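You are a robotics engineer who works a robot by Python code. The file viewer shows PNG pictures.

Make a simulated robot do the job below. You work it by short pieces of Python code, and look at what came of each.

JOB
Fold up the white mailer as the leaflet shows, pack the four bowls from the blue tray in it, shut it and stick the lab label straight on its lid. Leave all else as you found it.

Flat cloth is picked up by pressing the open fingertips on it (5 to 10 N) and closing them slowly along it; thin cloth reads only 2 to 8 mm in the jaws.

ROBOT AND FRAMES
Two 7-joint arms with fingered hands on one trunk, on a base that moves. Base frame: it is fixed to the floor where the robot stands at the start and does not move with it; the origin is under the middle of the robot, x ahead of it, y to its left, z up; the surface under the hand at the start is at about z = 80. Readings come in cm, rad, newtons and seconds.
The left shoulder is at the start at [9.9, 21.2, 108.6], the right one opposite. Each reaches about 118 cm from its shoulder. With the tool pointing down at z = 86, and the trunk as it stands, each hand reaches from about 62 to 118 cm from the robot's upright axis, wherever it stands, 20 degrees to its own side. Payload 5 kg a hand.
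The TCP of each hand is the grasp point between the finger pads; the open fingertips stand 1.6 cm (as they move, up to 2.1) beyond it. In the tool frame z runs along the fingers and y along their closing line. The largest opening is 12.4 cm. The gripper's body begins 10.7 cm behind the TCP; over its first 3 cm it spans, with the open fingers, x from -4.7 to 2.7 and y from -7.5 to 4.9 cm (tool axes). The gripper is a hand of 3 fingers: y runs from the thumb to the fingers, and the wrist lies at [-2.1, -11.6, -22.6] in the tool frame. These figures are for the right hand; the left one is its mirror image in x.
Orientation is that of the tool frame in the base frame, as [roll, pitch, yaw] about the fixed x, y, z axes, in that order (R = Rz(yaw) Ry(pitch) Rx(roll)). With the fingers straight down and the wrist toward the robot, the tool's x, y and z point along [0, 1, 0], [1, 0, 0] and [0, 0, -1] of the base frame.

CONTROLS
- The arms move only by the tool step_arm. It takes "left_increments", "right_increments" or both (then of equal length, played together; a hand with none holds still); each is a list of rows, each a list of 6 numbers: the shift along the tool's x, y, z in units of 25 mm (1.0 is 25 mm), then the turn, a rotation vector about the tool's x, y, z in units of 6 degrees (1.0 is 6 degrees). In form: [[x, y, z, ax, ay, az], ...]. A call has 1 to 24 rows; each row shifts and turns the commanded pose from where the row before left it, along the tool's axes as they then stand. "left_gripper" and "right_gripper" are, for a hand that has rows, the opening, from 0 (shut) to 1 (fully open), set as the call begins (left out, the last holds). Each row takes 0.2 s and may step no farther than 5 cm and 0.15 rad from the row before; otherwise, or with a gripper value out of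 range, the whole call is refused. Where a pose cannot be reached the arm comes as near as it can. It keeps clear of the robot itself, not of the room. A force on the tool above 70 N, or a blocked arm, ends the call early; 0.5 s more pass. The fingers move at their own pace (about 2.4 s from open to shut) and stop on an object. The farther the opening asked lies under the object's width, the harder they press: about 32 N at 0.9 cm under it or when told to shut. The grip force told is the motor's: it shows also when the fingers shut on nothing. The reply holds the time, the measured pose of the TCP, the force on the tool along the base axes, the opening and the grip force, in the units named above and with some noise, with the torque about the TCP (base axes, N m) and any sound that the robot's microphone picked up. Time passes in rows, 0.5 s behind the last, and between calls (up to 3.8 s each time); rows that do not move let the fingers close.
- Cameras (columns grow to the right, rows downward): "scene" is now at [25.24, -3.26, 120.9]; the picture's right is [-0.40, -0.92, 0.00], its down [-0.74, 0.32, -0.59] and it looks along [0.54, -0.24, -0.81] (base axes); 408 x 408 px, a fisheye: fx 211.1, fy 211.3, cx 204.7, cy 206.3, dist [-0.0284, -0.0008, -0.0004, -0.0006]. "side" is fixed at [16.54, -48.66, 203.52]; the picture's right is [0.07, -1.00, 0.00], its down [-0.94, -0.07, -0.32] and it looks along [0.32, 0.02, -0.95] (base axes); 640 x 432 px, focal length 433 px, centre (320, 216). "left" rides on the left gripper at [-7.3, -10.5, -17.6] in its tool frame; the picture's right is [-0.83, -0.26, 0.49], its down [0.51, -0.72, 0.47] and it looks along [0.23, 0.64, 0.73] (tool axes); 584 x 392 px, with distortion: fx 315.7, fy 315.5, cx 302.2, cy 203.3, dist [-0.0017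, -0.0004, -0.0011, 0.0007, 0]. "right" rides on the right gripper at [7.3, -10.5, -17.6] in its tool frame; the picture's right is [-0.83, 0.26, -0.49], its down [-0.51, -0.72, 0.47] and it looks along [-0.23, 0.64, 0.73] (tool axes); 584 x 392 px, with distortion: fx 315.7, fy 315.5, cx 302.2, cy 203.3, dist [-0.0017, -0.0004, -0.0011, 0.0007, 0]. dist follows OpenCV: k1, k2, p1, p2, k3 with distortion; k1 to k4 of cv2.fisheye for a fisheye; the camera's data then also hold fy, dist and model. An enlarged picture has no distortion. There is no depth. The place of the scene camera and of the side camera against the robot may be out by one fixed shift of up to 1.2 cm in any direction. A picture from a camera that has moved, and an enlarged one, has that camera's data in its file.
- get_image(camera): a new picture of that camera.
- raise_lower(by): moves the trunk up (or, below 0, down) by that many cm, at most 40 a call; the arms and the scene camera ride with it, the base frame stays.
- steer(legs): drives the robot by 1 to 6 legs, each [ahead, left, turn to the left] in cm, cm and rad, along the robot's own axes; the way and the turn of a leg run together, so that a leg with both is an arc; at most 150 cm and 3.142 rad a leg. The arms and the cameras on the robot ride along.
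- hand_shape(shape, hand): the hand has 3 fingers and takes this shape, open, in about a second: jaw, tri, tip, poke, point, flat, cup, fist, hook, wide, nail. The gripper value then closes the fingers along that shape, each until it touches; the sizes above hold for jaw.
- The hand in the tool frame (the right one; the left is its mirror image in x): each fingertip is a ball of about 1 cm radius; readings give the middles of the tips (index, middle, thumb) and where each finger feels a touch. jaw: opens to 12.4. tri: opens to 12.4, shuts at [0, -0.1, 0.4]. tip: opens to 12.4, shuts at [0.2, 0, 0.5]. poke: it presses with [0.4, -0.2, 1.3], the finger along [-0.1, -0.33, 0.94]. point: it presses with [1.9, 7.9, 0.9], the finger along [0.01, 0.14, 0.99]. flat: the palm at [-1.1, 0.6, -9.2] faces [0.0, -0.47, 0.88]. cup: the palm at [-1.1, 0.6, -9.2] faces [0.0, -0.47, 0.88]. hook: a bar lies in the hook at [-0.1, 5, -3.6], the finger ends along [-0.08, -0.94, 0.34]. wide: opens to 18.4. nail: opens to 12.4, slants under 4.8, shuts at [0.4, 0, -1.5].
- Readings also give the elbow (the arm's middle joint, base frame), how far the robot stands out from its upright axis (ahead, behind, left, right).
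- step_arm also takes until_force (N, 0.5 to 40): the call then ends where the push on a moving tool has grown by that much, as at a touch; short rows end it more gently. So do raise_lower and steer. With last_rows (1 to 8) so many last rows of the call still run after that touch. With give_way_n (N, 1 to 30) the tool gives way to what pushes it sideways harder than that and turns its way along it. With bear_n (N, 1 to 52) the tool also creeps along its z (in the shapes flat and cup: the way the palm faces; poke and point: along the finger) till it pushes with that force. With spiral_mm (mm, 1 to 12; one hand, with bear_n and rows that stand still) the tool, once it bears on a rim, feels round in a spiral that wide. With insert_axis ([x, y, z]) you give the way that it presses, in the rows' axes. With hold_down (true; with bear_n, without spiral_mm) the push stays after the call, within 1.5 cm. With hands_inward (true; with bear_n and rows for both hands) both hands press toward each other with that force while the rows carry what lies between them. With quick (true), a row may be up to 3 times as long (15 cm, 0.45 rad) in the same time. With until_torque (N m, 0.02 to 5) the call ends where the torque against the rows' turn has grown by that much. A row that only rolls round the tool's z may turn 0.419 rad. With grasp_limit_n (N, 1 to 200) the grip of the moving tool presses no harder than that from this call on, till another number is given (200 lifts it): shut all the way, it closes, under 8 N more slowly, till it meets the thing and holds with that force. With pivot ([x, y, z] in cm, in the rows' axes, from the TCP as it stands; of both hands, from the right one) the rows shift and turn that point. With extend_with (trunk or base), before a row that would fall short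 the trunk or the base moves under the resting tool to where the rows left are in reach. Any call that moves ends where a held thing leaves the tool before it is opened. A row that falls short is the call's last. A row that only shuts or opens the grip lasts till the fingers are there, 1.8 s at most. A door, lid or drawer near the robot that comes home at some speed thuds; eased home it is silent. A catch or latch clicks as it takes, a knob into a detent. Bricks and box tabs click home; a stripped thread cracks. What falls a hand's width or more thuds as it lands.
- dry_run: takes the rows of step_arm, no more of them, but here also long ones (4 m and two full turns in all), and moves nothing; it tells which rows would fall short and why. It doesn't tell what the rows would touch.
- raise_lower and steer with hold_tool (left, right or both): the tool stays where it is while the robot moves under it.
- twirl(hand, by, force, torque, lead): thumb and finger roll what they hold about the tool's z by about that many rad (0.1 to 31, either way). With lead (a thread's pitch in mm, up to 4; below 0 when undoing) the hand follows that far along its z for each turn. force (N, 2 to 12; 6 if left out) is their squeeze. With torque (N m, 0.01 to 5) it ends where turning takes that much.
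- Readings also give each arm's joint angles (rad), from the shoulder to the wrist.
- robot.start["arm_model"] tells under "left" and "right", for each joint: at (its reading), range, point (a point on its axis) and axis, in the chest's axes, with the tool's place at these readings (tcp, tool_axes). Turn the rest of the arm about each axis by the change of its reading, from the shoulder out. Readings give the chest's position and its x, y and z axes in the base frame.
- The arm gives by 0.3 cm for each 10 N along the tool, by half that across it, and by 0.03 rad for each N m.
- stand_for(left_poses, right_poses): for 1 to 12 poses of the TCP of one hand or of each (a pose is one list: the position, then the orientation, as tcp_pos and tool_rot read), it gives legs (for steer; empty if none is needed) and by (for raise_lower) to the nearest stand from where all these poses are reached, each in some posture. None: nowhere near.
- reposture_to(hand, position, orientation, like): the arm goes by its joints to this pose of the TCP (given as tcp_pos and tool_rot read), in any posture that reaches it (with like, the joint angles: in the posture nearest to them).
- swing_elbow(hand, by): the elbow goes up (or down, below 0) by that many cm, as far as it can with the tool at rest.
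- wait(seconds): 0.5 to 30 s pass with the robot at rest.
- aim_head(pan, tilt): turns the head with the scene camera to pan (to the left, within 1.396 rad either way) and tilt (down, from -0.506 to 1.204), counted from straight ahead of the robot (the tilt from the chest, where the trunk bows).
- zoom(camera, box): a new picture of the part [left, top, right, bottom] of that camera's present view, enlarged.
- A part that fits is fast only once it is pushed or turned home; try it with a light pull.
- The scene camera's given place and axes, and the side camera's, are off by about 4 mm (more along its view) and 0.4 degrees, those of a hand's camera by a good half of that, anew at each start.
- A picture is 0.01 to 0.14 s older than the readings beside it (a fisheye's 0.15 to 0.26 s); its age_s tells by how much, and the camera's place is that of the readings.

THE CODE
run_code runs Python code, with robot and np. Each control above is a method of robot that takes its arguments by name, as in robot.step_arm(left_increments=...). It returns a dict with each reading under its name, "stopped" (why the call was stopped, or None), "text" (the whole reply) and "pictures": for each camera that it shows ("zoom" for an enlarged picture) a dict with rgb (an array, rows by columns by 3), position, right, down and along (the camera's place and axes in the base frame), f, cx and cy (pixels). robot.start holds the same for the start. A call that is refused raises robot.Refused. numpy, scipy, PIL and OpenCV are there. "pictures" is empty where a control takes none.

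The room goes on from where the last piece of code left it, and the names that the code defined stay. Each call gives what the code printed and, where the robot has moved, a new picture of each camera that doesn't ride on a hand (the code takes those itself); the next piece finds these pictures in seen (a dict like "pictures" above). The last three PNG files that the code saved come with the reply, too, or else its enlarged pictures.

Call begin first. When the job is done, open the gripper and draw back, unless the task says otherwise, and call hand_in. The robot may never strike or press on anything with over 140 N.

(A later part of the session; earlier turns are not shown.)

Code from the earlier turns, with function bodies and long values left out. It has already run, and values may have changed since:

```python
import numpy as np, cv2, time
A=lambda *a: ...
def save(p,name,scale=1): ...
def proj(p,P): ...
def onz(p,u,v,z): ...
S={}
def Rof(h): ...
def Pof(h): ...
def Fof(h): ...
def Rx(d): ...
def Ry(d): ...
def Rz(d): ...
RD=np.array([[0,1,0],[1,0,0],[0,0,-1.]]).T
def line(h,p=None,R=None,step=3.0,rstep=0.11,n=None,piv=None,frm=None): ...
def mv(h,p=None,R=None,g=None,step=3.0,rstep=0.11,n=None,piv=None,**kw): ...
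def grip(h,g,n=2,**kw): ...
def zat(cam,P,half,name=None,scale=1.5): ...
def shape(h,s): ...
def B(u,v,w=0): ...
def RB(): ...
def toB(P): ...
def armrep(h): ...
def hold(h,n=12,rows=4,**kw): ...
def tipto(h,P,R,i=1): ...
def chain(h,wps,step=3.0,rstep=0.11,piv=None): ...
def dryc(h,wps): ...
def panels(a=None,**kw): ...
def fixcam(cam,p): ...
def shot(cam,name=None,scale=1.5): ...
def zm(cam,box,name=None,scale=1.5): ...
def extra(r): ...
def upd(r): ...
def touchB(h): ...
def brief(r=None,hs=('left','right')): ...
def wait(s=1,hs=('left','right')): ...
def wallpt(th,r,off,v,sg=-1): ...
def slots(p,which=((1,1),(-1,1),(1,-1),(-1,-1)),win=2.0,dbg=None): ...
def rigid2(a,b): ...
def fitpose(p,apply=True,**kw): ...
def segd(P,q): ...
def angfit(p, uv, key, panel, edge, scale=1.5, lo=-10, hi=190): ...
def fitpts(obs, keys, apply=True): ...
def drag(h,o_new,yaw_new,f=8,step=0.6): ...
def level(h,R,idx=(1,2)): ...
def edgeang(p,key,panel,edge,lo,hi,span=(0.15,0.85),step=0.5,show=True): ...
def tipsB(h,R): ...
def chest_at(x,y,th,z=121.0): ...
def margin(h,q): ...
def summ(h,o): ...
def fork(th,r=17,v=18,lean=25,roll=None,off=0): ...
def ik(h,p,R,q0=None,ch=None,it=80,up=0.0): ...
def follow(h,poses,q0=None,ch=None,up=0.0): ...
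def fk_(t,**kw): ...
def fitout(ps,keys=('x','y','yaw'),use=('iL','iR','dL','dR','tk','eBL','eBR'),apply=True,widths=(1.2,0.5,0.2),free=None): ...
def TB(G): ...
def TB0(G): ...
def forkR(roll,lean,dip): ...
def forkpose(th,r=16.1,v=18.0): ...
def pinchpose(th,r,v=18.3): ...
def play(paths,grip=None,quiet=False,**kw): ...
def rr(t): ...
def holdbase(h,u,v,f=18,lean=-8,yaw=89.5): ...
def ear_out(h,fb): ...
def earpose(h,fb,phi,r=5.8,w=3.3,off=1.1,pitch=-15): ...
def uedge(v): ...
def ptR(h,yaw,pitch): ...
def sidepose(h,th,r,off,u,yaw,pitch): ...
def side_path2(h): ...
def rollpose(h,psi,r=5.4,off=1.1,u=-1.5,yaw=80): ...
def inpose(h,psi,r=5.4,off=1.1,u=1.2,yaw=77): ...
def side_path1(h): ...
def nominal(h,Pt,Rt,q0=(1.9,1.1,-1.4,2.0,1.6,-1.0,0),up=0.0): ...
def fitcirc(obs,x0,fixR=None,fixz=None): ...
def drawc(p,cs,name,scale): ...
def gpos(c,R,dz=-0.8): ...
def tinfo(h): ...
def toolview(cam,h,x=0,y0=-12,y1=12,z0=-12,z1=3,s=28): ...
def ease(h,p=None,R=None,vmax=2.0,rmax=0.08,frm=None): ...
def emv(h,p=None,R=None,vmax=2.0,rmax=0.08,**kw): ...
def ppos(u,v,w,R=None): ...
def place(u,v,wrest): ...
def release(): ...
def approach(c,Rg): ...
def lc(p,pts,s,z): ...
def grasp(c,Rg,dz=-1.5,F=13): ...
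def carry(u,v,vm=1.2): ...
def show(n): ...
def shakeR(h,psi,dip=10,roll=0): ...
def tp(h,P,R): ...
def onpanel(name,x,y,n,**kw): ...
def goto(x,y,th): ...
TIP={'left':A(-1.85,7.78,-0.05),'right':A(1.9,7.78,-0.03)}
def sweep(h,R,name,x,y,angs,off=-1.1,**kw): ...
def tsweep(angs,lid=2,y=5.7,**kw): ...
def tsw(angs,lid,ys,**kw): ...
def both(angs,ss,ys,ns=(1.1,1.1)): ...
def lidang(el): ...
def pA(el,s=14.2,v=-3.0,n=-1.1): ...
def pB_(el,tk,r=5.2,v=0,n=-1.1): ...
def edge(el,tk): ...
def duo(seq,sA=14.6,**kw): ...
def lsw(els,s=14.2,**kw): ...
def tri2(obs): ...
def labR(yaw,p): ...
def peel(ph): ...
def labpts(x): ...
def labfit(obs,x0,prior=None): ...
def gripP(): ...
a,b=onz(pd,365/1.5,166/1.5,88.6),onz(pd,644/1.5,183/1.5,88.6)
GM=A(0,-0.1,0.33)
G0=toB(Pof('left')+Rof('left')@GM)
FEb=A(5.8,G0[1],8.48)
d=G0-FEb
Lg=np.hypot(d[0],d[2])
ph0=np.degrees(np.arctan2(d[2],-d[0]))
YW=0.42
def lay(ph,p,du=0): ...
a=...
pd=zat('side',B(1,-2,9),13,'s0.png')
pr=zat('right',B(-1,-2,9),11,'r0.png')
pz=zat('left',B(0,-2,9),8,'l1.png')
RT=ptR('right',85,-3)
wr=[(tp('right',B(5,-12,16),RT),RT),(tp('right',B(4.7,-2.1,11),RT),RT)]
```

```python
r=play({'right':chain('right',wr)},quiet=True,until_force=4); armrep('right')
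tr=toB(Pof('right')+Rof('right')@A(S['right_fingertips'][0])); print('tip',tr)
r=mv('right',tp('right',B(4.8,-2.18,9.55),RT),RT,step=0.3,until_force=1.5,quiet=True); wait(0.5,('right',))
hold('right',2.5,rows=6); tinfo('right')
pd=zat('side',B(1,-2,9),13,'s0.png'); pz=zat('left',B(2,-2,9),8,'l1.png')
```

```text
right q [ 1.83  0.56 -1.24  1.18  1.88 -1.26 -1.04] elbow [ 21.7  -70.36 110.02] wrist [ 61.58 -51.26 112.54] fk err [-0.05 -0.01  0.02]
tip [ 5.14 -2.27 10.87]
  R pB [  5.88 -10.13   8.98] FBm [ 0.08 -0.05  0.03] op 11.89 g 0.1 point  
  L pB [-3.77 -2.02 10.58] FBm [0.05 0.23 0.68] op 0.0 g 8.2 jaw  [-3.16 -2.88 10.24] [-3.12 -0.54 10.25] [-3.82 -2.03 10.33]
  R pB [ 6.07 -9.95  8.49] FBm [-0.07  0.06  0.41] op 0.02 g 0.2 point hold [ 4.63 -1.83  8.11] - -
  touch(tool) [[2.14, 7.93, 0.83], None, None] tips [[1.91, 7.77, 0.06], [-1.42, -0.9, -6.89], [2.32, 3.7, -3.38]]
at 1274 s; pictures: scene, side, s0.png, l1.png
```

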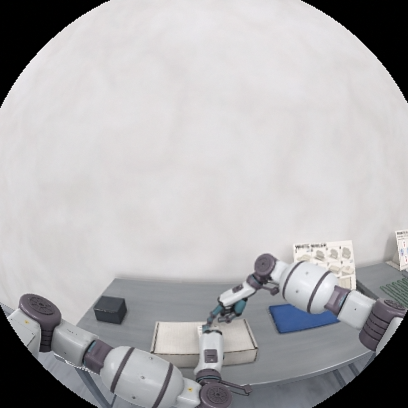

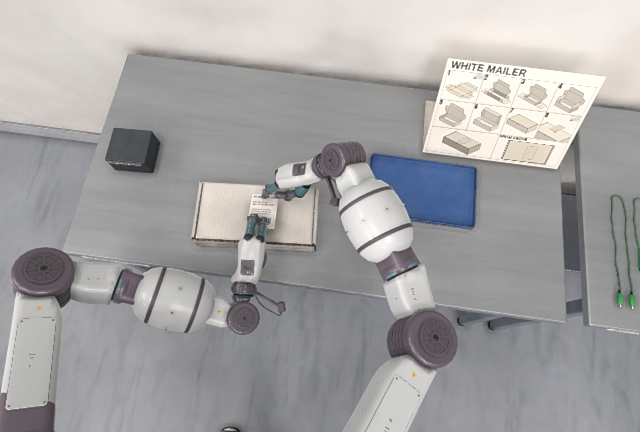

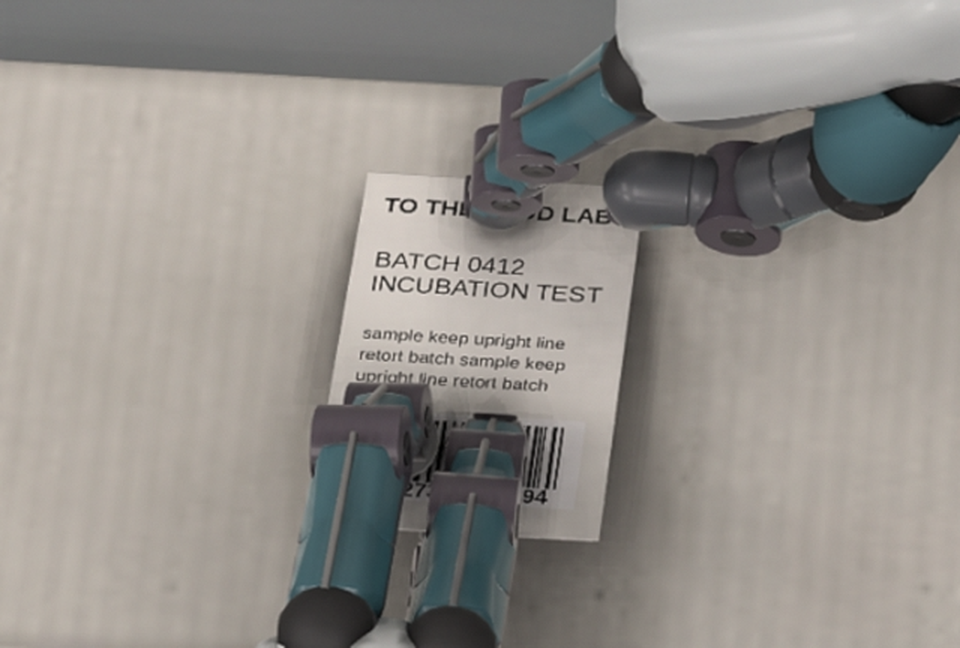

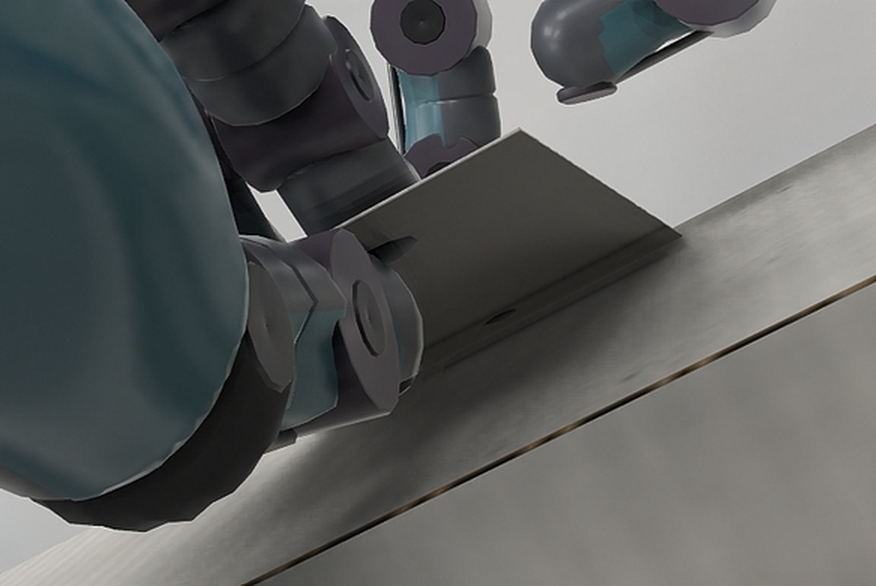

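```python
wait(1.0); 
if Fof('right')[2]<1.5: hold('right',3,rows=6); wait(0.5)
grip('left',0.075,n=4); tinfo('left'); wait(0.5)
p0=Pof('left').copy(); Rl=Rof('left').copy()
r=mv('left',p0+RB()@A(-1.5,0,0),Rl,step=0.15,until_force=3,quiet=True); wait(0.5)
pd=zat('side',B(1,-2,9),13,'s0.png'); pz=zat('left',B(0,-2,9),8,'l1.png')
```

```text
L pB [-3.77 -2.03 10.57] FBm [0.01 0.35 0.23] op 0.0 g 7.5 jaw  [-3.16 -2.83 10.15] [-3.14 -0.56 10.22] [-3.73 -2.04 10.38]
  R pB [ 5.98 -9.78  8.44] FBm [ 0.5  -0.39  2.33] op 11.89 g 0.0 point hold [ 4.41 -1.43  8.13] - -
  L pB [-3.77 -2.02 10.57] FBm [-0.04  0.15 -0.13] op 0.75 g 0.1 jaw  - - [-3.98 -2.03  9.99]
  R pB [ 6.01 -9.91  8.38] FBm [ 0.29 -0.6   2.09] op 0.0 g 0.2 point hold [ 4.51 -1.7   7.97] - -
  touch(tool) [None, None, [-0.01, -0.61, 0.1]] tips [[-0.82, 1.27, 0.44], [1.46, 1.31, 0.45], [0.09, -1.62, 0.43]]
  L pB [-3.77 -2.02 10.57] FBm [ 0.04 -0.25 -0.21] op 0.75 g 0.0 jaw  
  R pB [ 5.99 -9.92  8.37] FBm [-0.    0.38  2.12] op 0.0 g 0.1 point hold [ 4.56 -1.71  8.04] - -
  L pB [-5.33 -2.02 10.71] FBm [-0.23 -0.06 -0.13] op 0.97 g 0.1 jaw  
  R pB [ 6.   -9.96  8.39] FBm [ 0.64 -0.56  2.69] op 0.0 g 0.0 point hold [ 4.65 -1.98  8.  ] - -
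at 1281 s; pictures: scene, side, s0.png, l1.png
```

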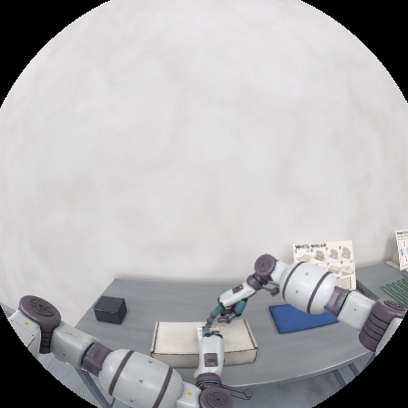

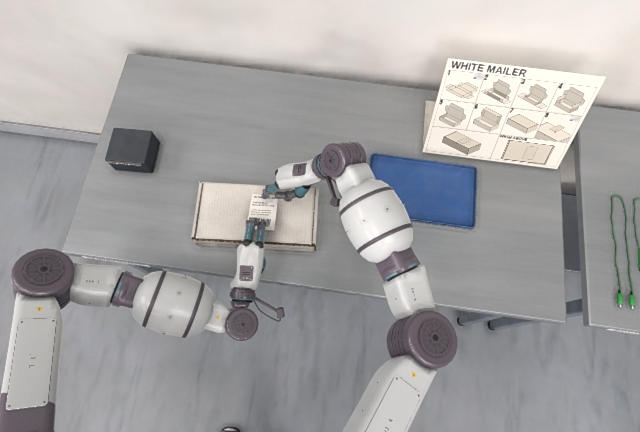

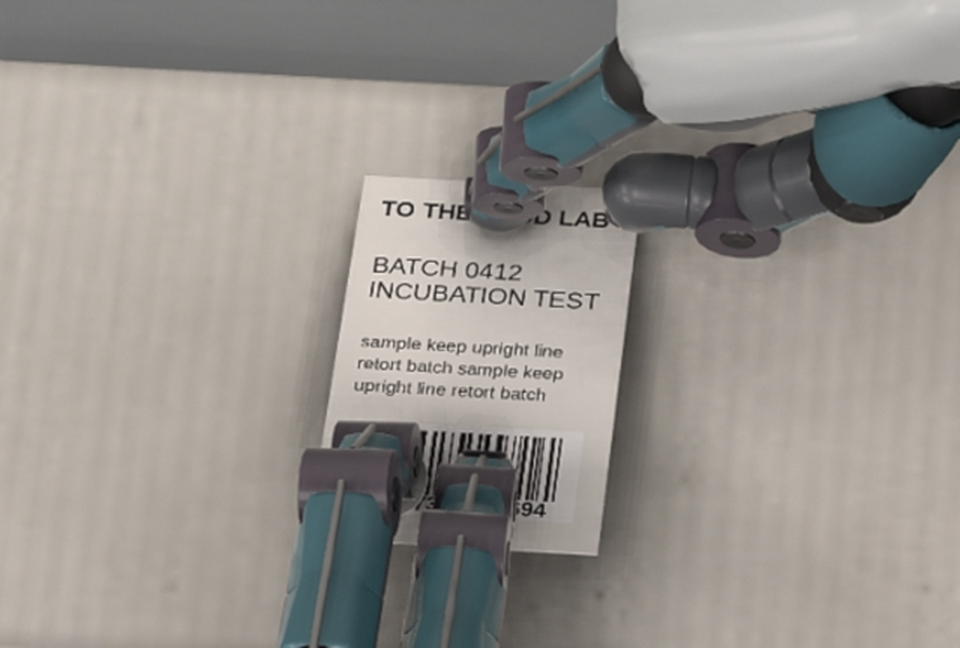

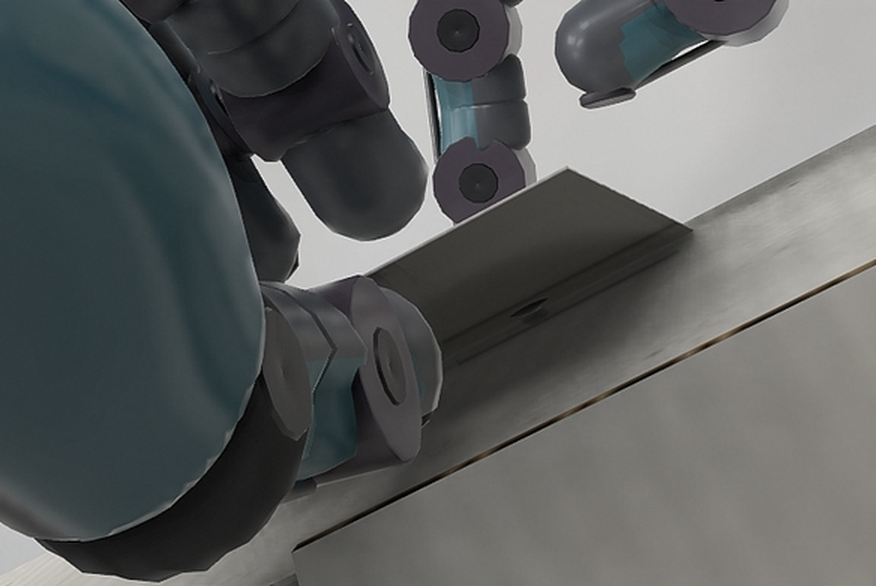

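```python
r=mv('left',p0+RB()@A(-3.3,0,-0.15),Rl,step=0.1,until_force=3,quiet=True); wait(0.5)
r=mv('left',p0+RB()@A(-7,0,1.0),Rl,step=0.6,until_force=3,quiet=True); wait(0.5)
pd=zat('side',B(1,-2,9),13,'s0.png'); pz=zat('left',B(0,-2,9),8,'l1.png')
```

```text
L pB [-7.08 -2.08 10.38] FBm [0.13 0.19 0.08] op 0.84 g 0.1 jaw  
  R pB [ 6.01 -9.94  8.14] FBm [-0.22 -0.55  3.14] op 0.02 g 0.1 point hold [ 4.87 -2.02  7.82] - -
  L pB [-10.91  -1.98  11.46] FBm [0.02 0.22 0.1 ] op 0.84 g 0.0 jaw  
  R pB [ 5.99 -9.94  8.12] FBm [0.13 0.51 2.49] op 0.02 g 0.1 point hold [ 4.77 -1.96  7.77] - -
at 1288 s; pictures: scene, side, s0.png, l1.png
```

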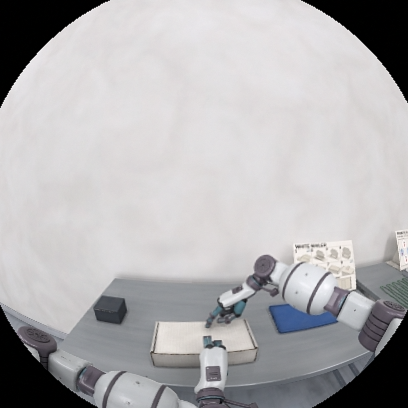

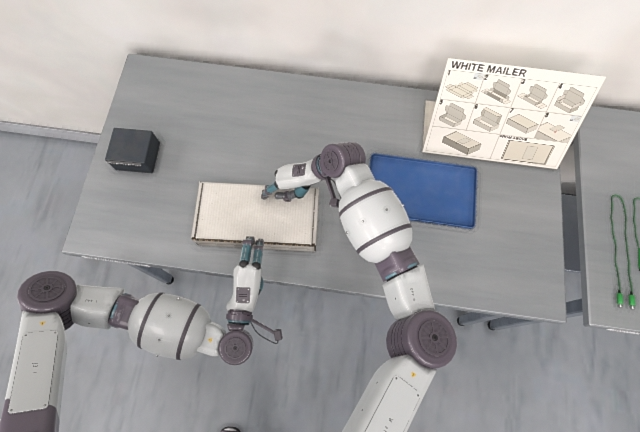

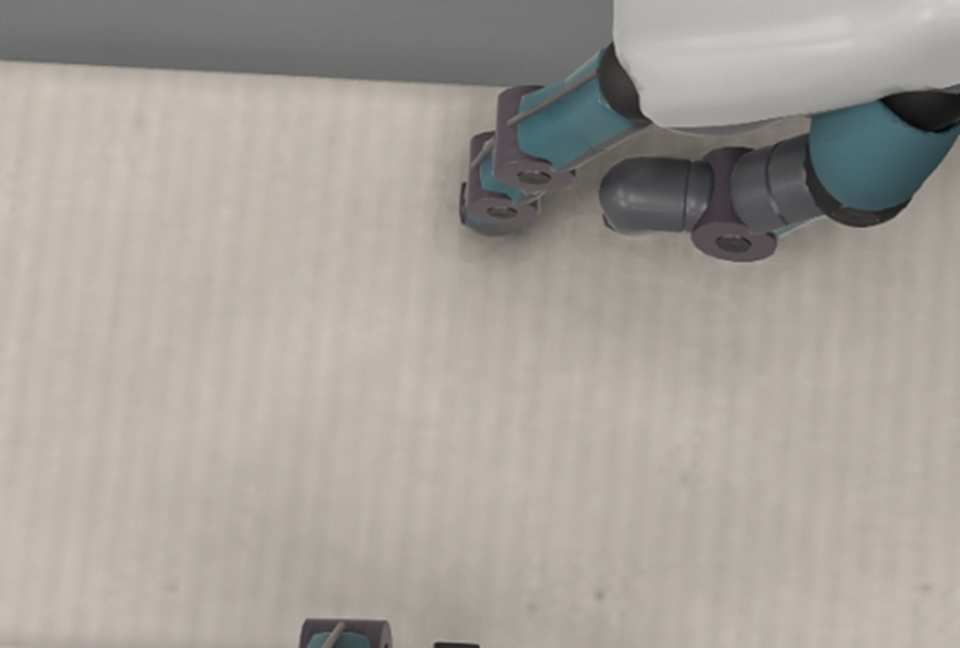

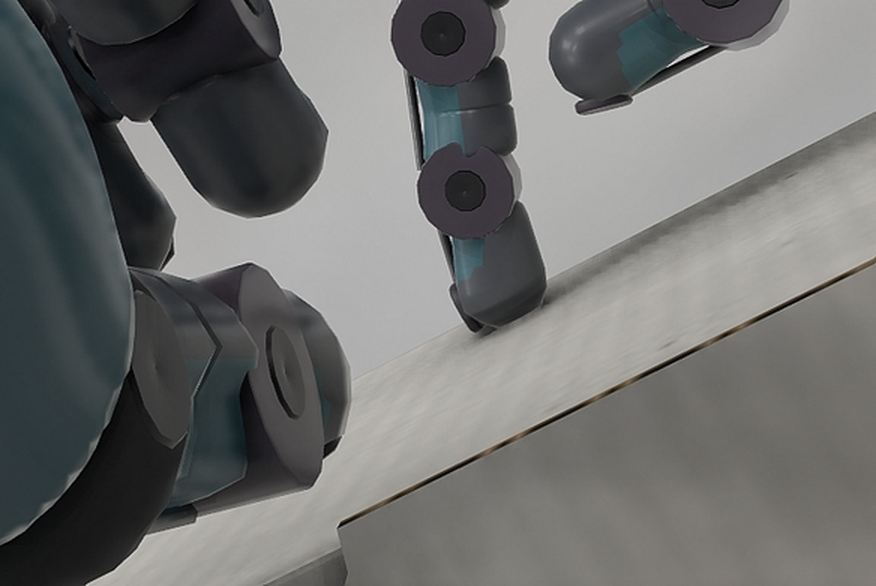

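```python
print(S.get('heard')); 
pq=Pof('right').copy()
r=mv('right',pq+[0,0,0.6],RT,step=0.1,quiet=True); print(r['text'][-600:]); wait(1.0,('right',))
pd=zat('side',B(0,0,8),22,'s0.png'); pc=zat('scene',B(0,0,8),22,'c0.png'); pz=zat('left',B(0,-2,8),8,'l1.png')
```

```text
click, click
_opening: 11.91
right_grasp_force: 0.1
right_shape: point
right_fingertips: [[1.84, 7.71, -0.03], [-1.42, -0.9, -6.89], [2.32, 3.7, -3.38]]
right_joint angles: [1.803, 0.55, -1.237, 1.176, 1.866, -1.257, -1.056]
right_elbow: [21.91, -69.99, 108.57]
right joints allow a turn about the tool's z of: [3.84, -1.92]
trunk travel left (down, up): [-39.5, 16.9]
robot x, y, heading: [-25.16, -24.15, -0.047]
stands out: [93.9, 27.3, 49.2, 52.5]
chest position: [-18.92, -24.66, 121.04]
chest axes: [[0.8646, -0.044, -0.5005], [0.0508, 0.9987, 0.0], [0.4998, -0.0254, 0.8658]]
head pan, tilt: [0.002, 0.148]
  R pB [ 5.99 -9.87  8.65] FBm [0.09 0.02 0.07] op 0.0 g 0.1 point
at 1290 s; pictures: scene, side, s0.png, c0.png, l1.png
```

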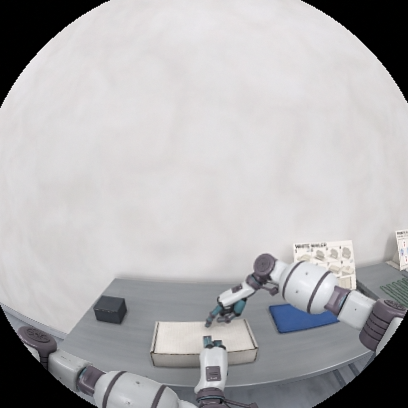

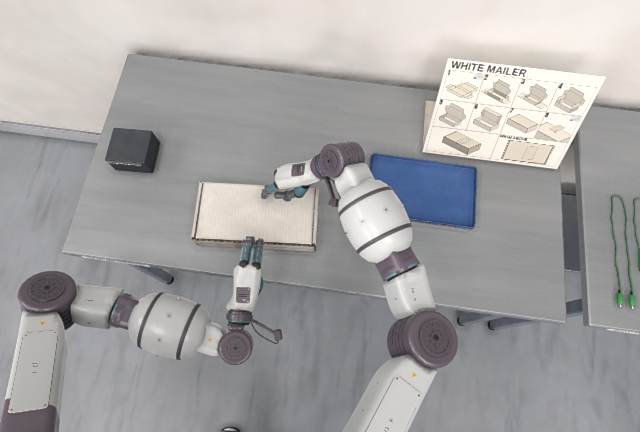

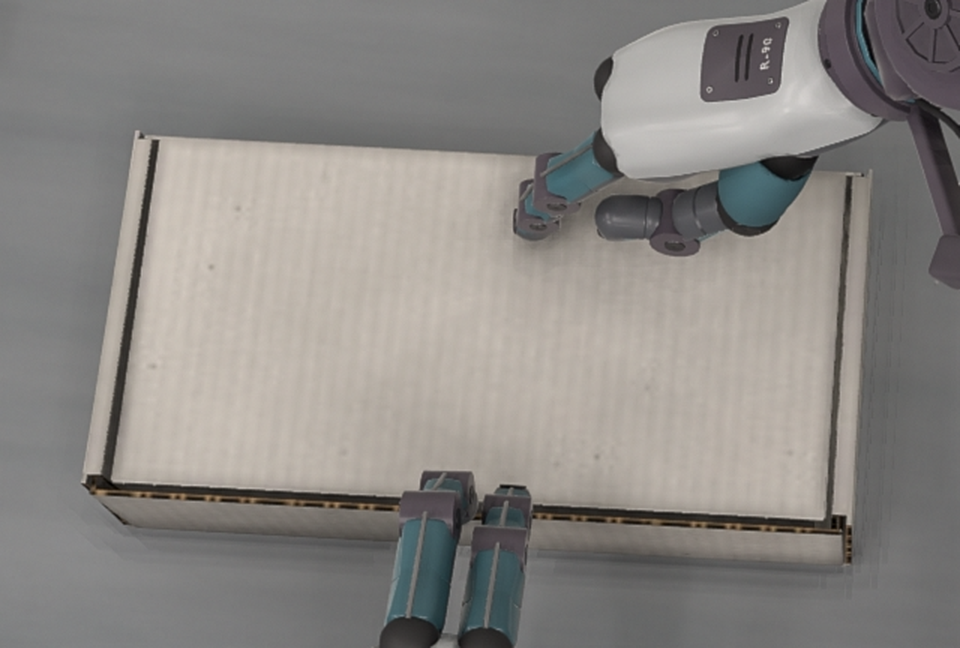

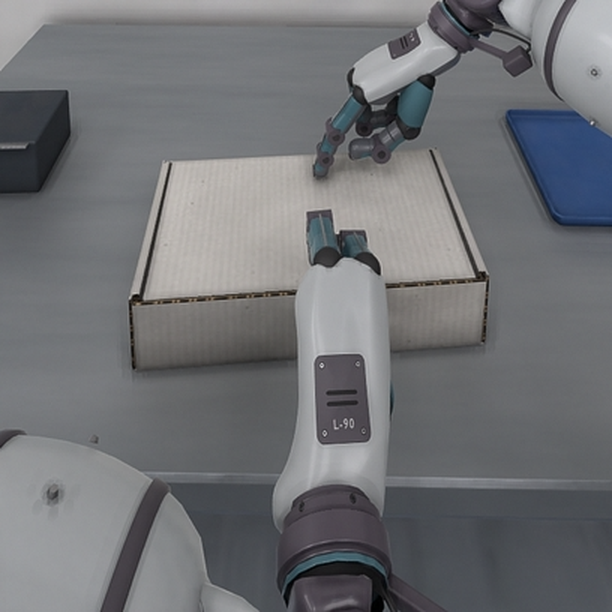

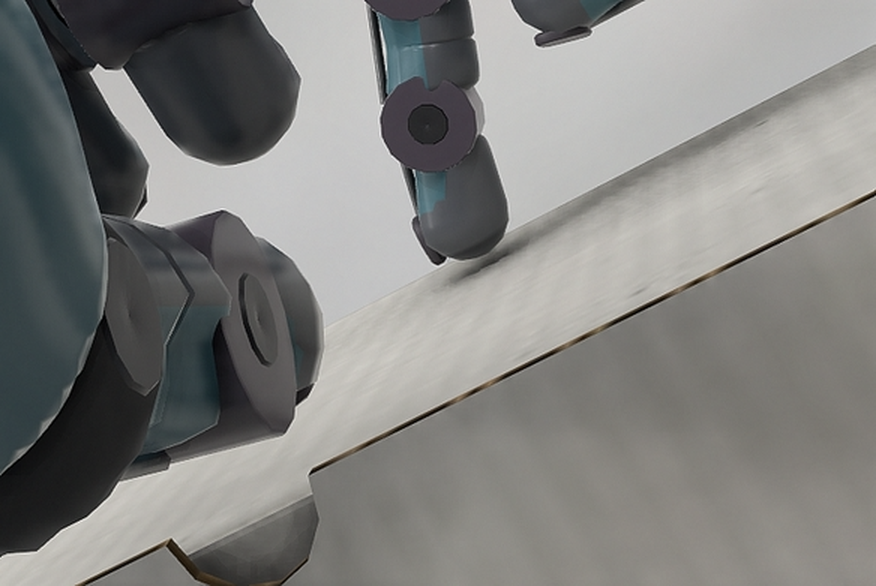

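```python
R0=ptR('right',70,-15); L0=Rz(-35)@RD@Rx(-35)
r=play({'right':chain('right',[(Pof('right')+[0,0,8],RT),(tp('right',B(-2,-30,22),R0),R0)]),'left':chain('left',[(Pof('left')+A(0,0,10),Rof('left')),(A(44,-8,102),Rz(-15)@RD@Rx(-50)),(A(44,8,102),L0)])},quiet=True); armrep('left'); armrep('right')
pd=zat('side',B(0,-2,8),11); g=np.asarray(pd['rgb']).astype(float); m=g.mean((0,1)); save(np.clip((g-m)*6+128,0,255).astype(np.uint8),'s0.png')
r=upd(robot.aim_head(pan=0.0,tilt=0.7))
shot('scene','c0.png'); shot('side','s1.png')
```

```text
left q [ 1.9   1.6  -1.52  2.14  1.55 -0.19 -0.07] elbow [-11.42  44.15 119.9 ] wrist [ 26.81  22.5  114.13] fk err [ 0.02 -0.12  0.09]
right q [ 1.71  1.04 -1.    1.35  2.13 -1.3  -1.11] elbow [  5.11 -86.99 111.94] wrist [ 48.66 -82.87 118.91] fk err [ 0.01 -0.17 -0.01]
at 1296 s; pictures: scene, side, s0.png, c0.png, s1.png
```

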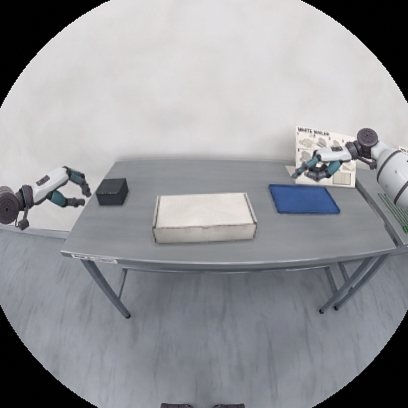

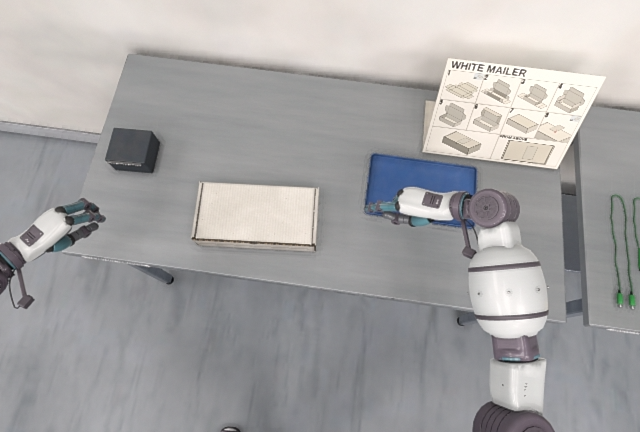

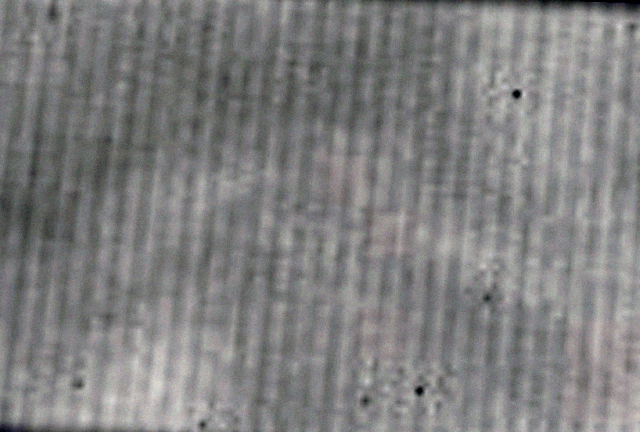

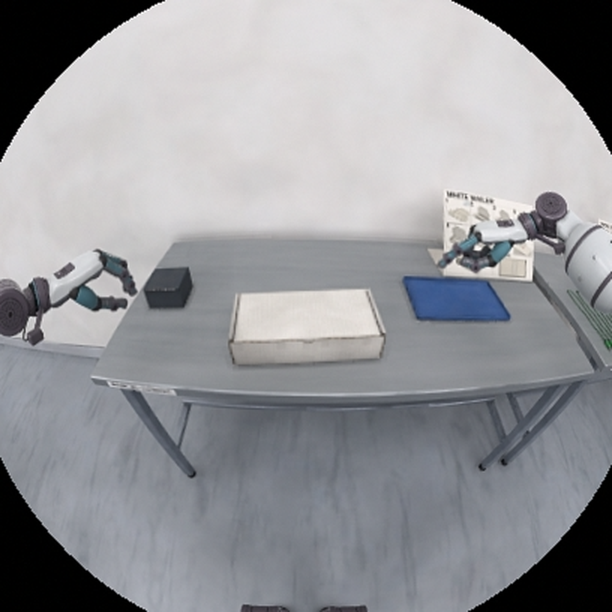

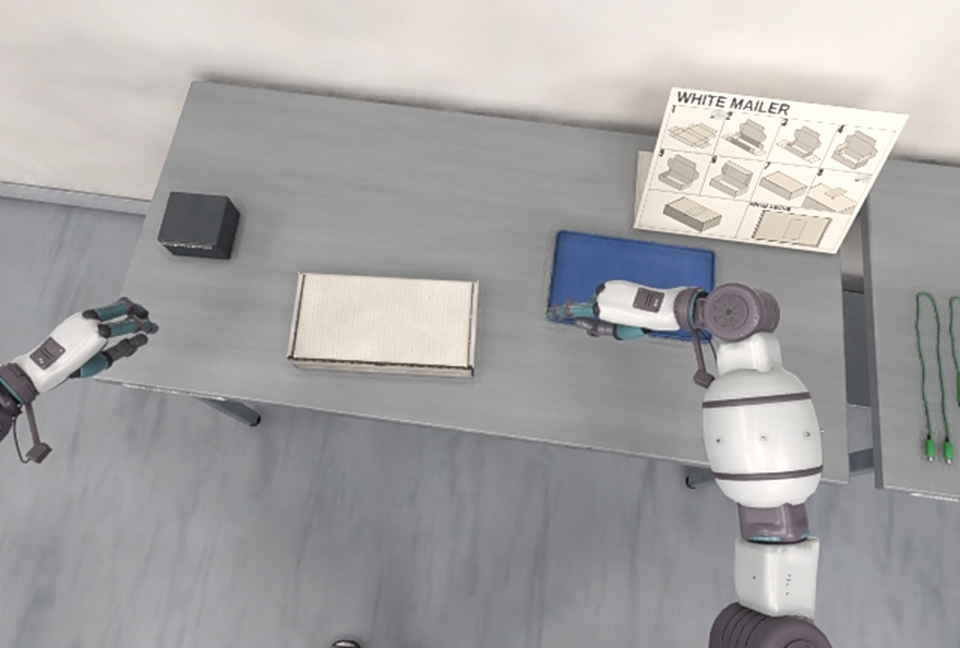

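```python
r=upd(robot.aim_head(pan=0.0,tilt=0.45))
shape('left','point')
RN=ptR('left',58,-17); RK=ptR('right',95,0)
wl=[(tp('left',B(-11,12,20),RN),RN),(tp('left',B(-12,0,13),RN),RN),(tp('left',B(-12,0,8),RN),RN)]
wr=[(tp('right',B(10,-12,16),RK),RK),(tp('right',B(12,-1.5,13),RK),RK),(tp('right',B(11.5,-1.5,6.3),RK),RK)]
print(dryc('left',wl)); print(dryc('right',wr))
r=play({'left':chain('left',wl),'right':chain('right',wr)},quiet=True); brief(); armrep('left'); armrep('right')
pd=zat('side',B(-8,0,7.5),6,'s0.png'); pz=zat('left',B(-8.5,0,7.5),4,'l1.png'); pc=zat('scene',B(-4,0,8),14,'c0.png')
```

```text
every row is in reach
left fingertips at the last pose, as now bent (base frame): [[42.2, -28.8, 88.3], [39.4, -18.4, 92.0], [39.1, -25.2, 90.2]]
every row is in reach
right fingertips at the last pose, as now bent (base frame): [[65.7, -29.8, 86.5], [69.9, -38.0, 93.4], [65.8, -33.9, 89.8]]
  L pB [-14.21   7.26   5.87] FB [ 0.69 -0.71 -0.1 ] op 0.0 g 0.0 point  
  R pB [14.2  -9.21  6.41] FB [ 0.48 -1.11  0.8 ] op 0.0 g 0.0 point  
left q [ 1.8   1.02 -1.61  2.14  0.93 -0.52  0.44] elbow [ 12.85  33.86 111.9 ] wrist [ 31.85  -5.43 104.22] fk err [-0.01  0.06 -0.04]
right q [ 1.89  0.21 -1.22  0.52  1.84 -1.48 -1.49] elbow [ 28.04 -54.87 111.52] wrist [ 71.8  -48.44 109.05] fk err [-0.14  0.16 -0.12]
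at 1303 s; pictures: scene, side, s0.png, l1.png, c0.png
```

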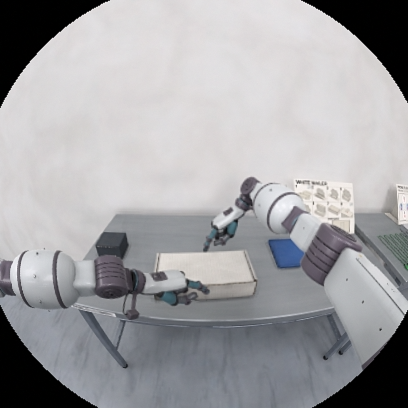

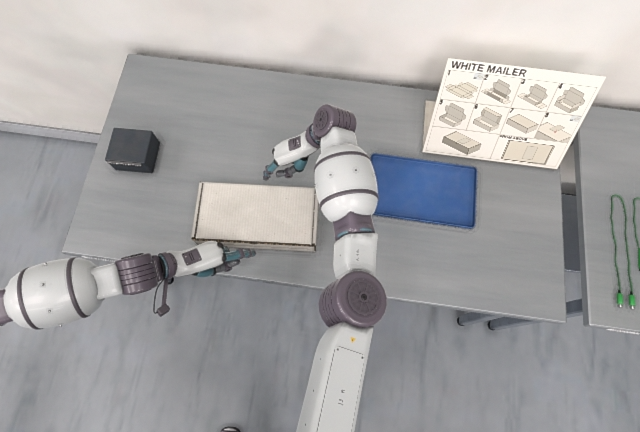

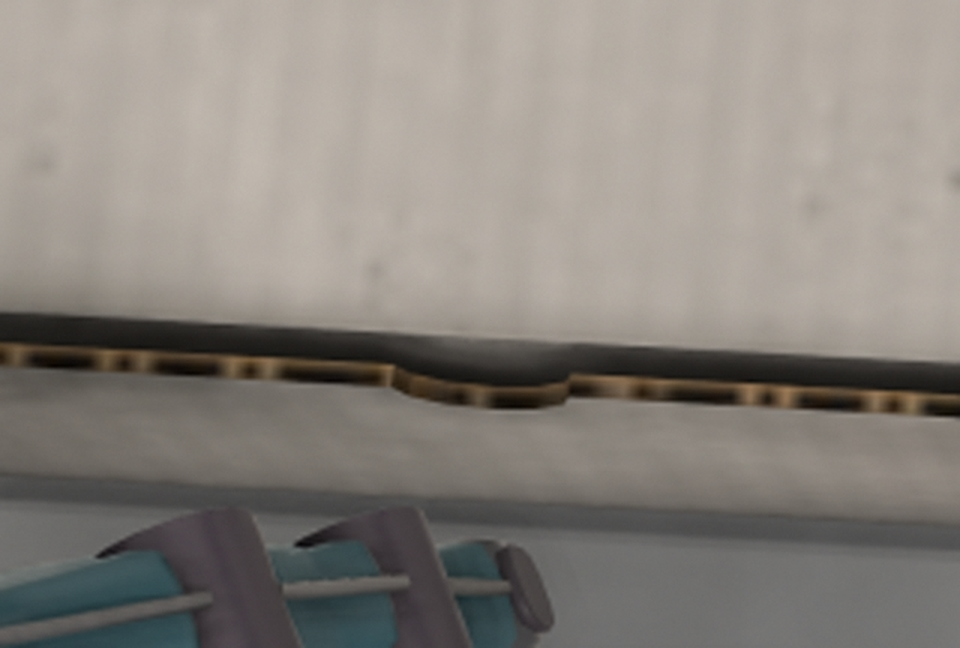

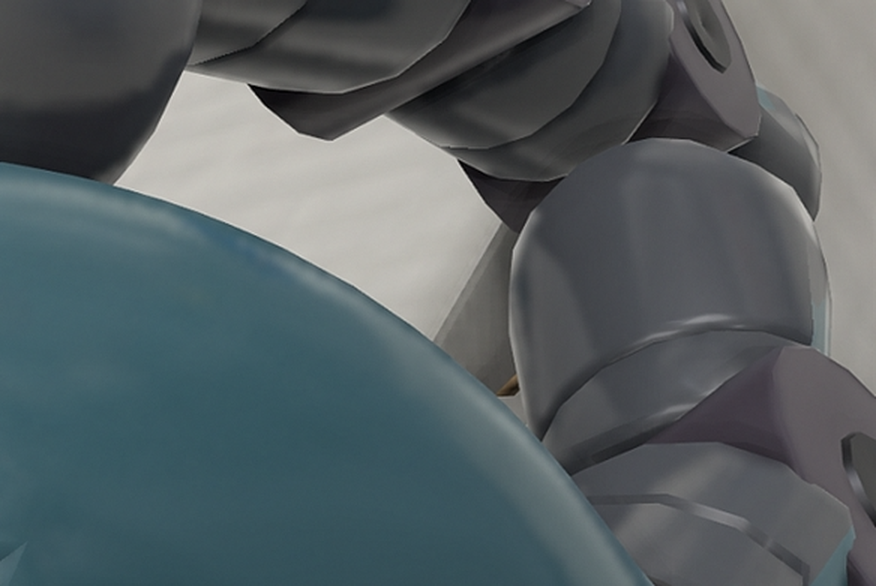

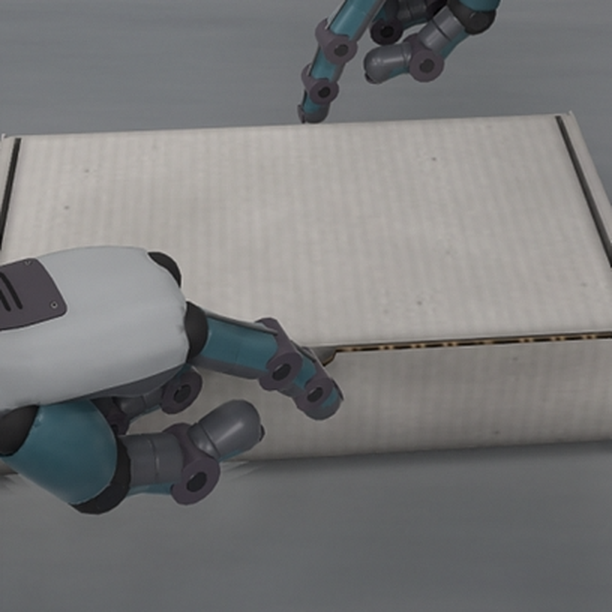

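```python
print('notch',toB(onz(pd,393/1.5,375/1.5,87.95)),toB(onz(pd,570/1.5,385/1.5,87.95)),'lid edge',toB(onz(pd,480/1.5,338/1.5,87.75)))
def tipB(h,i=0): return toB(Pof(h)+Rof(h)@A(S[h+'_fingertips'][i]))
print('left tip',tipB('left'),proj(pd,TB0(tipB('left')))*1.5,'right tip',tipB('right'))
r=mv('right',tp('right',B(9.0,-1.5,6.3),RK),RK,step=0.15,until_force=1.5,quiet=True); wait(0.5,('right',)); print(tipB('right'))
mv('left',tp('left',B(-10.8,0,7.35),RN),RN,step=0.4,quiet=True)
r=mv('left',tp('left',B(-8.6,0,7.35),RN),RN,step=0.1,until_force=1.5,quiet=True); wait(0.5); print(tipB('left'))
pd=zat('side',B(-8,0,7.5),6,'s0.png'); pc=zat('scene',B(-8,0,7.5),6,'c0.png')
```

```text
notch [-8.7   1.11  7.75] [-8.7  -1.09  7.75] lid edge [-8.11  0.12  7.55]
left tip [-11.8   -0.02   8.12] [452.79 617.64] right tip [11.6  -1.62  6.38]
  > stopped in row 18 (right hand): the force on the tool changed by as much as was asked; the commanded pose now lies on the row's line, as far along as the tool got
  R pB [11.82 -9.05  6.18] FBm [1.8 0.1 0.1] op 11.9 g 0.1 point  [ 8.54 -1.62  6.23] - -
[ 9.31 -1.52  6.19]
  > stopped in row 14 (left hand): the force on the tool changed by as much as was asked; the commanded pose now lies on the row's line, as far along as the tool got
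  L pB [-12.18   7.21   4.97] FBm [-2.21  0.27  0.4 ] op 0.0 g 0.0 point  [-8.99 -0.76  6.74] - -
  R pB [11.83 -9.05  6.18] FBm [2.21 0.17 0.07] op 11.89 g 0.2 point  [ 8.43 -1.58  6.32] - -
[-9.91 -0.05  7.26]
at 1312 s; pictures: scene, side, s0.png, c0.png
```

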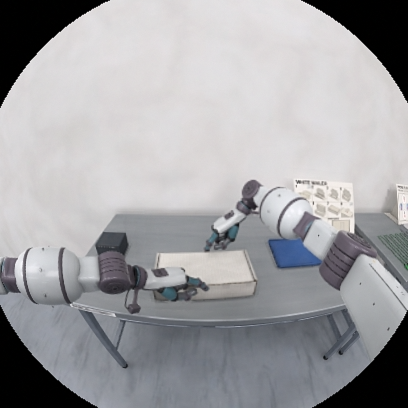

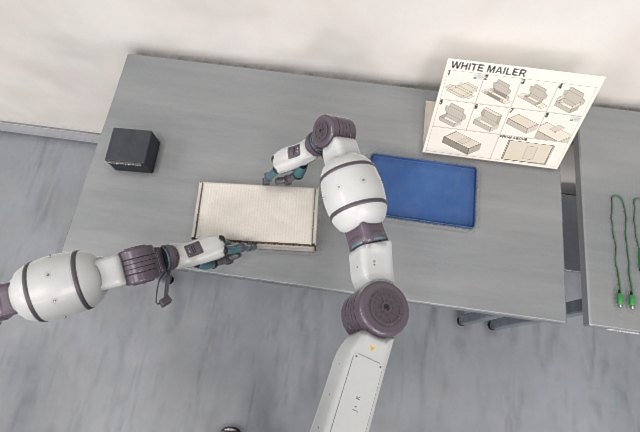

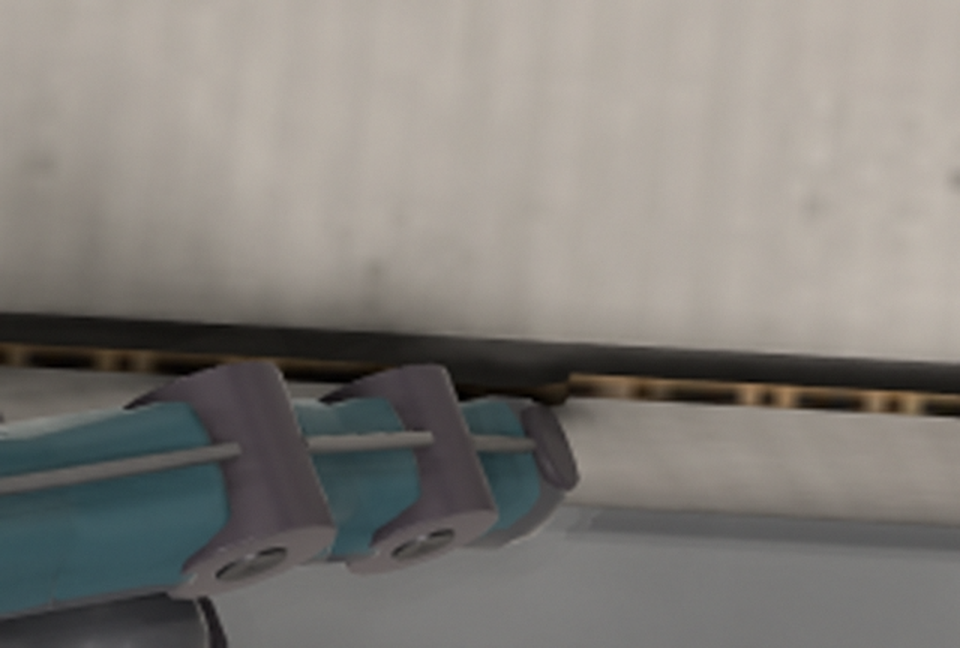

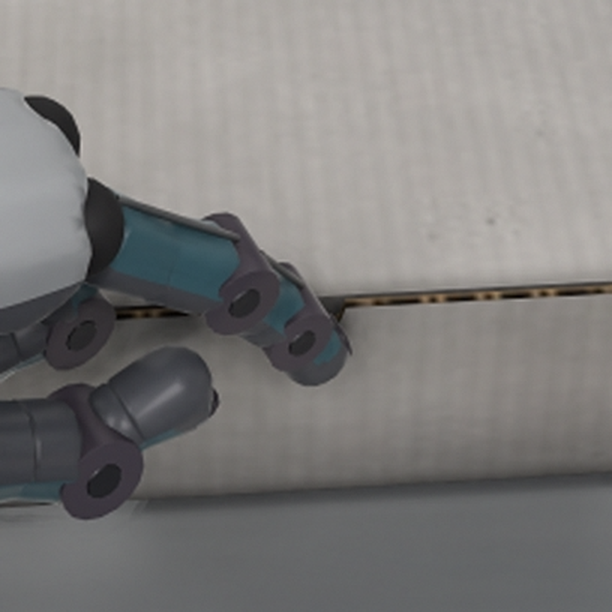

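```python
mv('left',tp('left',B(-12,0,9),RN),RN,step=0.7,quiet=True)
RN2=RB()@Ry(-7)@Rz(-112)@RD@Rx(3)
print('finger dir',RB().T@RN2@A(-0.01,0.14,0.99),'thumb',RB().T@RN2@(A(-2.22,3.73,-3.35)-TIP['left']))
wl=[(tp('left',B(-12,0,14),RN),RN),(tp('left',B(-12,0,14),RN2),RN2),(tp('left',B(-11,0,7.4),RN2),RN2)]
o=follow('left',chain('left',wl,piv=TIP['left'])); print(summ('left',o),o[-1][0],toB(o[-1][3][5])); print(dryc('left',wl))
r=play({'left':chain('left',wl,piv=TIP['left'])},quiet=True); armrep('left'); print(tipB('left'))
r=mv('left',tp('left',B(-8.6,0,7.4),RN2),RN2,step=0.1,until_force=1.5,quiet=True); wait(0.5); print(tipB('left'))
pd=zat('side',B(-8,0,7.5),6,'s0.png'); pc=zat('scene',B(-8,0,7.5),6,'c0.png')
```

```text
finger dir [ 0.08 -0.08 -0.99] thumb [0.67 3.73 3.62]
err 0.0/0.00 marg 0.33 j4 elbz 111 wrz 108 [ 1.85  0.69 -1.39  1.66  1.79 -1.21 -1.04] [-3.44 15.34 31.98]
every row is in reach
left fingertips at the last pose, as now bent (base frame): [[43.1, -28.6, 87.7], [48.3, -22.0, 95.6], [43.7, -24.7, 91.2]]
left q [ 1.99  0.7  -1.6   1.65  1.9  -1.09 -1.09] elbow [ 23.99  22.34 116.42] wrist [ 50.4  -13.02 112.37] fk err [-0.02 -0.12  0.08]
[-11.07   0.26   7.48]
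  > stopped in row 20 (left hand): the force on the tool changed by as much as was asked; the commanded pose now lies on the row's line, as far along as the tool got
  L pB [-4.64  6.5   8.25] FBm [-1.69  0.44  1.3 ] op 11.87 g 0.0 point  [-8.76 -0.13  6.7 ] - -
  R pB [11.95 -9.18  6.29] FBm [1.58 0.24 0.13] op 0.01 g 0.1 point  [ 8.61 -1.63  6.23] - -
[-9.27 -0.01  7.41]
at 1322 s; pictures: scene, side, s0.png, c0.png
```

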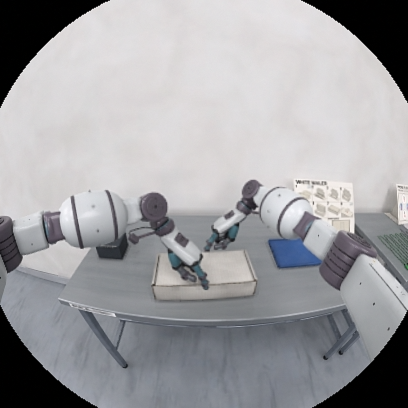

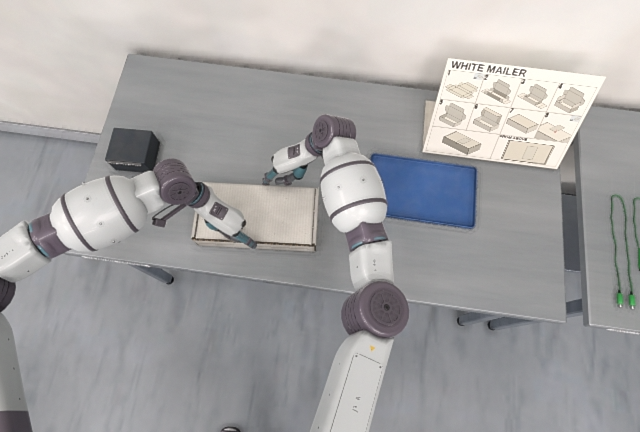

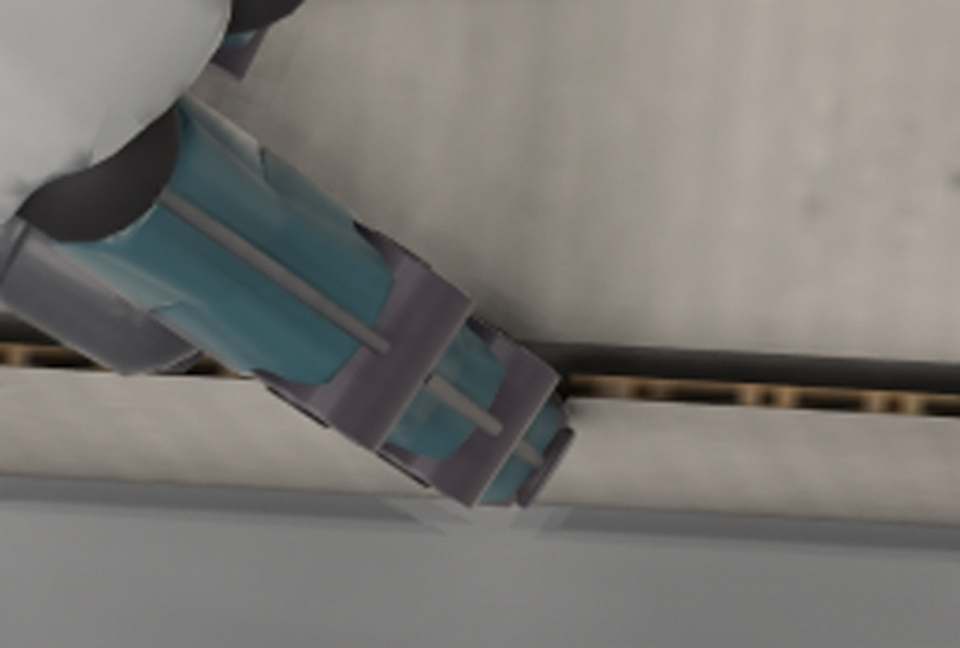

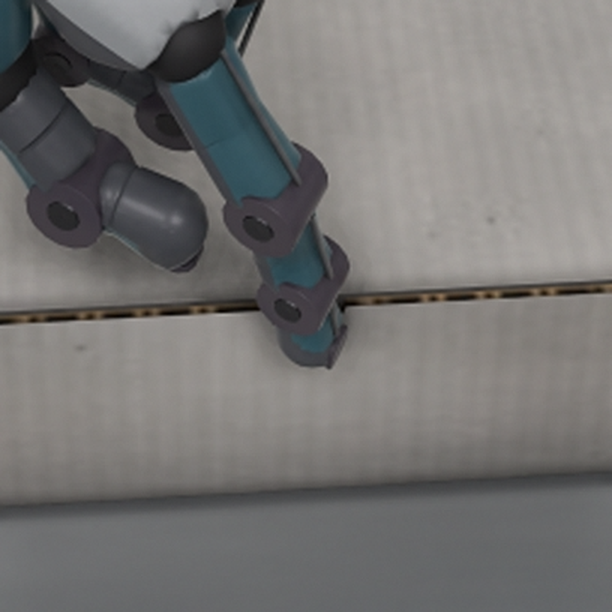

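```python
pc_=B(-9.27,0,7.45)
def ltip(u,w,**kw):
    r=play({'left':line('left',tp('left',B(u,0,w),RN2),RN2,step=0.08)},quiet=True,**kw); wait(0.5); print('   tip',tipB('left')); return r
for u in (-9.05,-8.85,-8.65):
    ltip(u,7.45)
    if Fof('left')[0]<-6: break
pd=zat('side',B(-8,-4,7.5),6,'s0.png')
```

```text
L pB [-4.57  6.42  8.33] FBm [-1.67  0.23  1.27] op 11.91 g 0.1 point  [-8.79 -0.15  6.71] - -
  R pB [11.95 -9.18  6.29] FBm [ 1.15 -0.07  0.27] op 11.88 g 0.0 point  [ 8.66 -1.65  6.45] - -
   tip [-9.15 -0.12  7.44]
  L pB [-4.33  6.6   8.56] FBm [-3.23 -0.65  0.27] op 11.91 g 0.0 point  [-8.62 -0.52  7.03] - -
  R pB [11.95 -9.19  6.3 ] FBm [1.28 0.04 0.76] op 0.0 g 0.1 point  [ 8.61 -1.65  6.4 ] - -
   tip [-8.95  0.06  7.68]
  L pB [-4.36  6.44  8.49] FBm [-4.97  0.26  3.06] op 0.0 g 0.0 point  [-8.58 -0.17  6.99] - -
  R pB [11.92 -9.17  6.33] FBm [1.65 0.08 0.13] op 0.0 g 0.0 point  [ 8.6  -1.6   6.46] - -
   tip [-8.92  0.03  7.4 ]
at 1327 s; pictures: scene, side, s0.png
```

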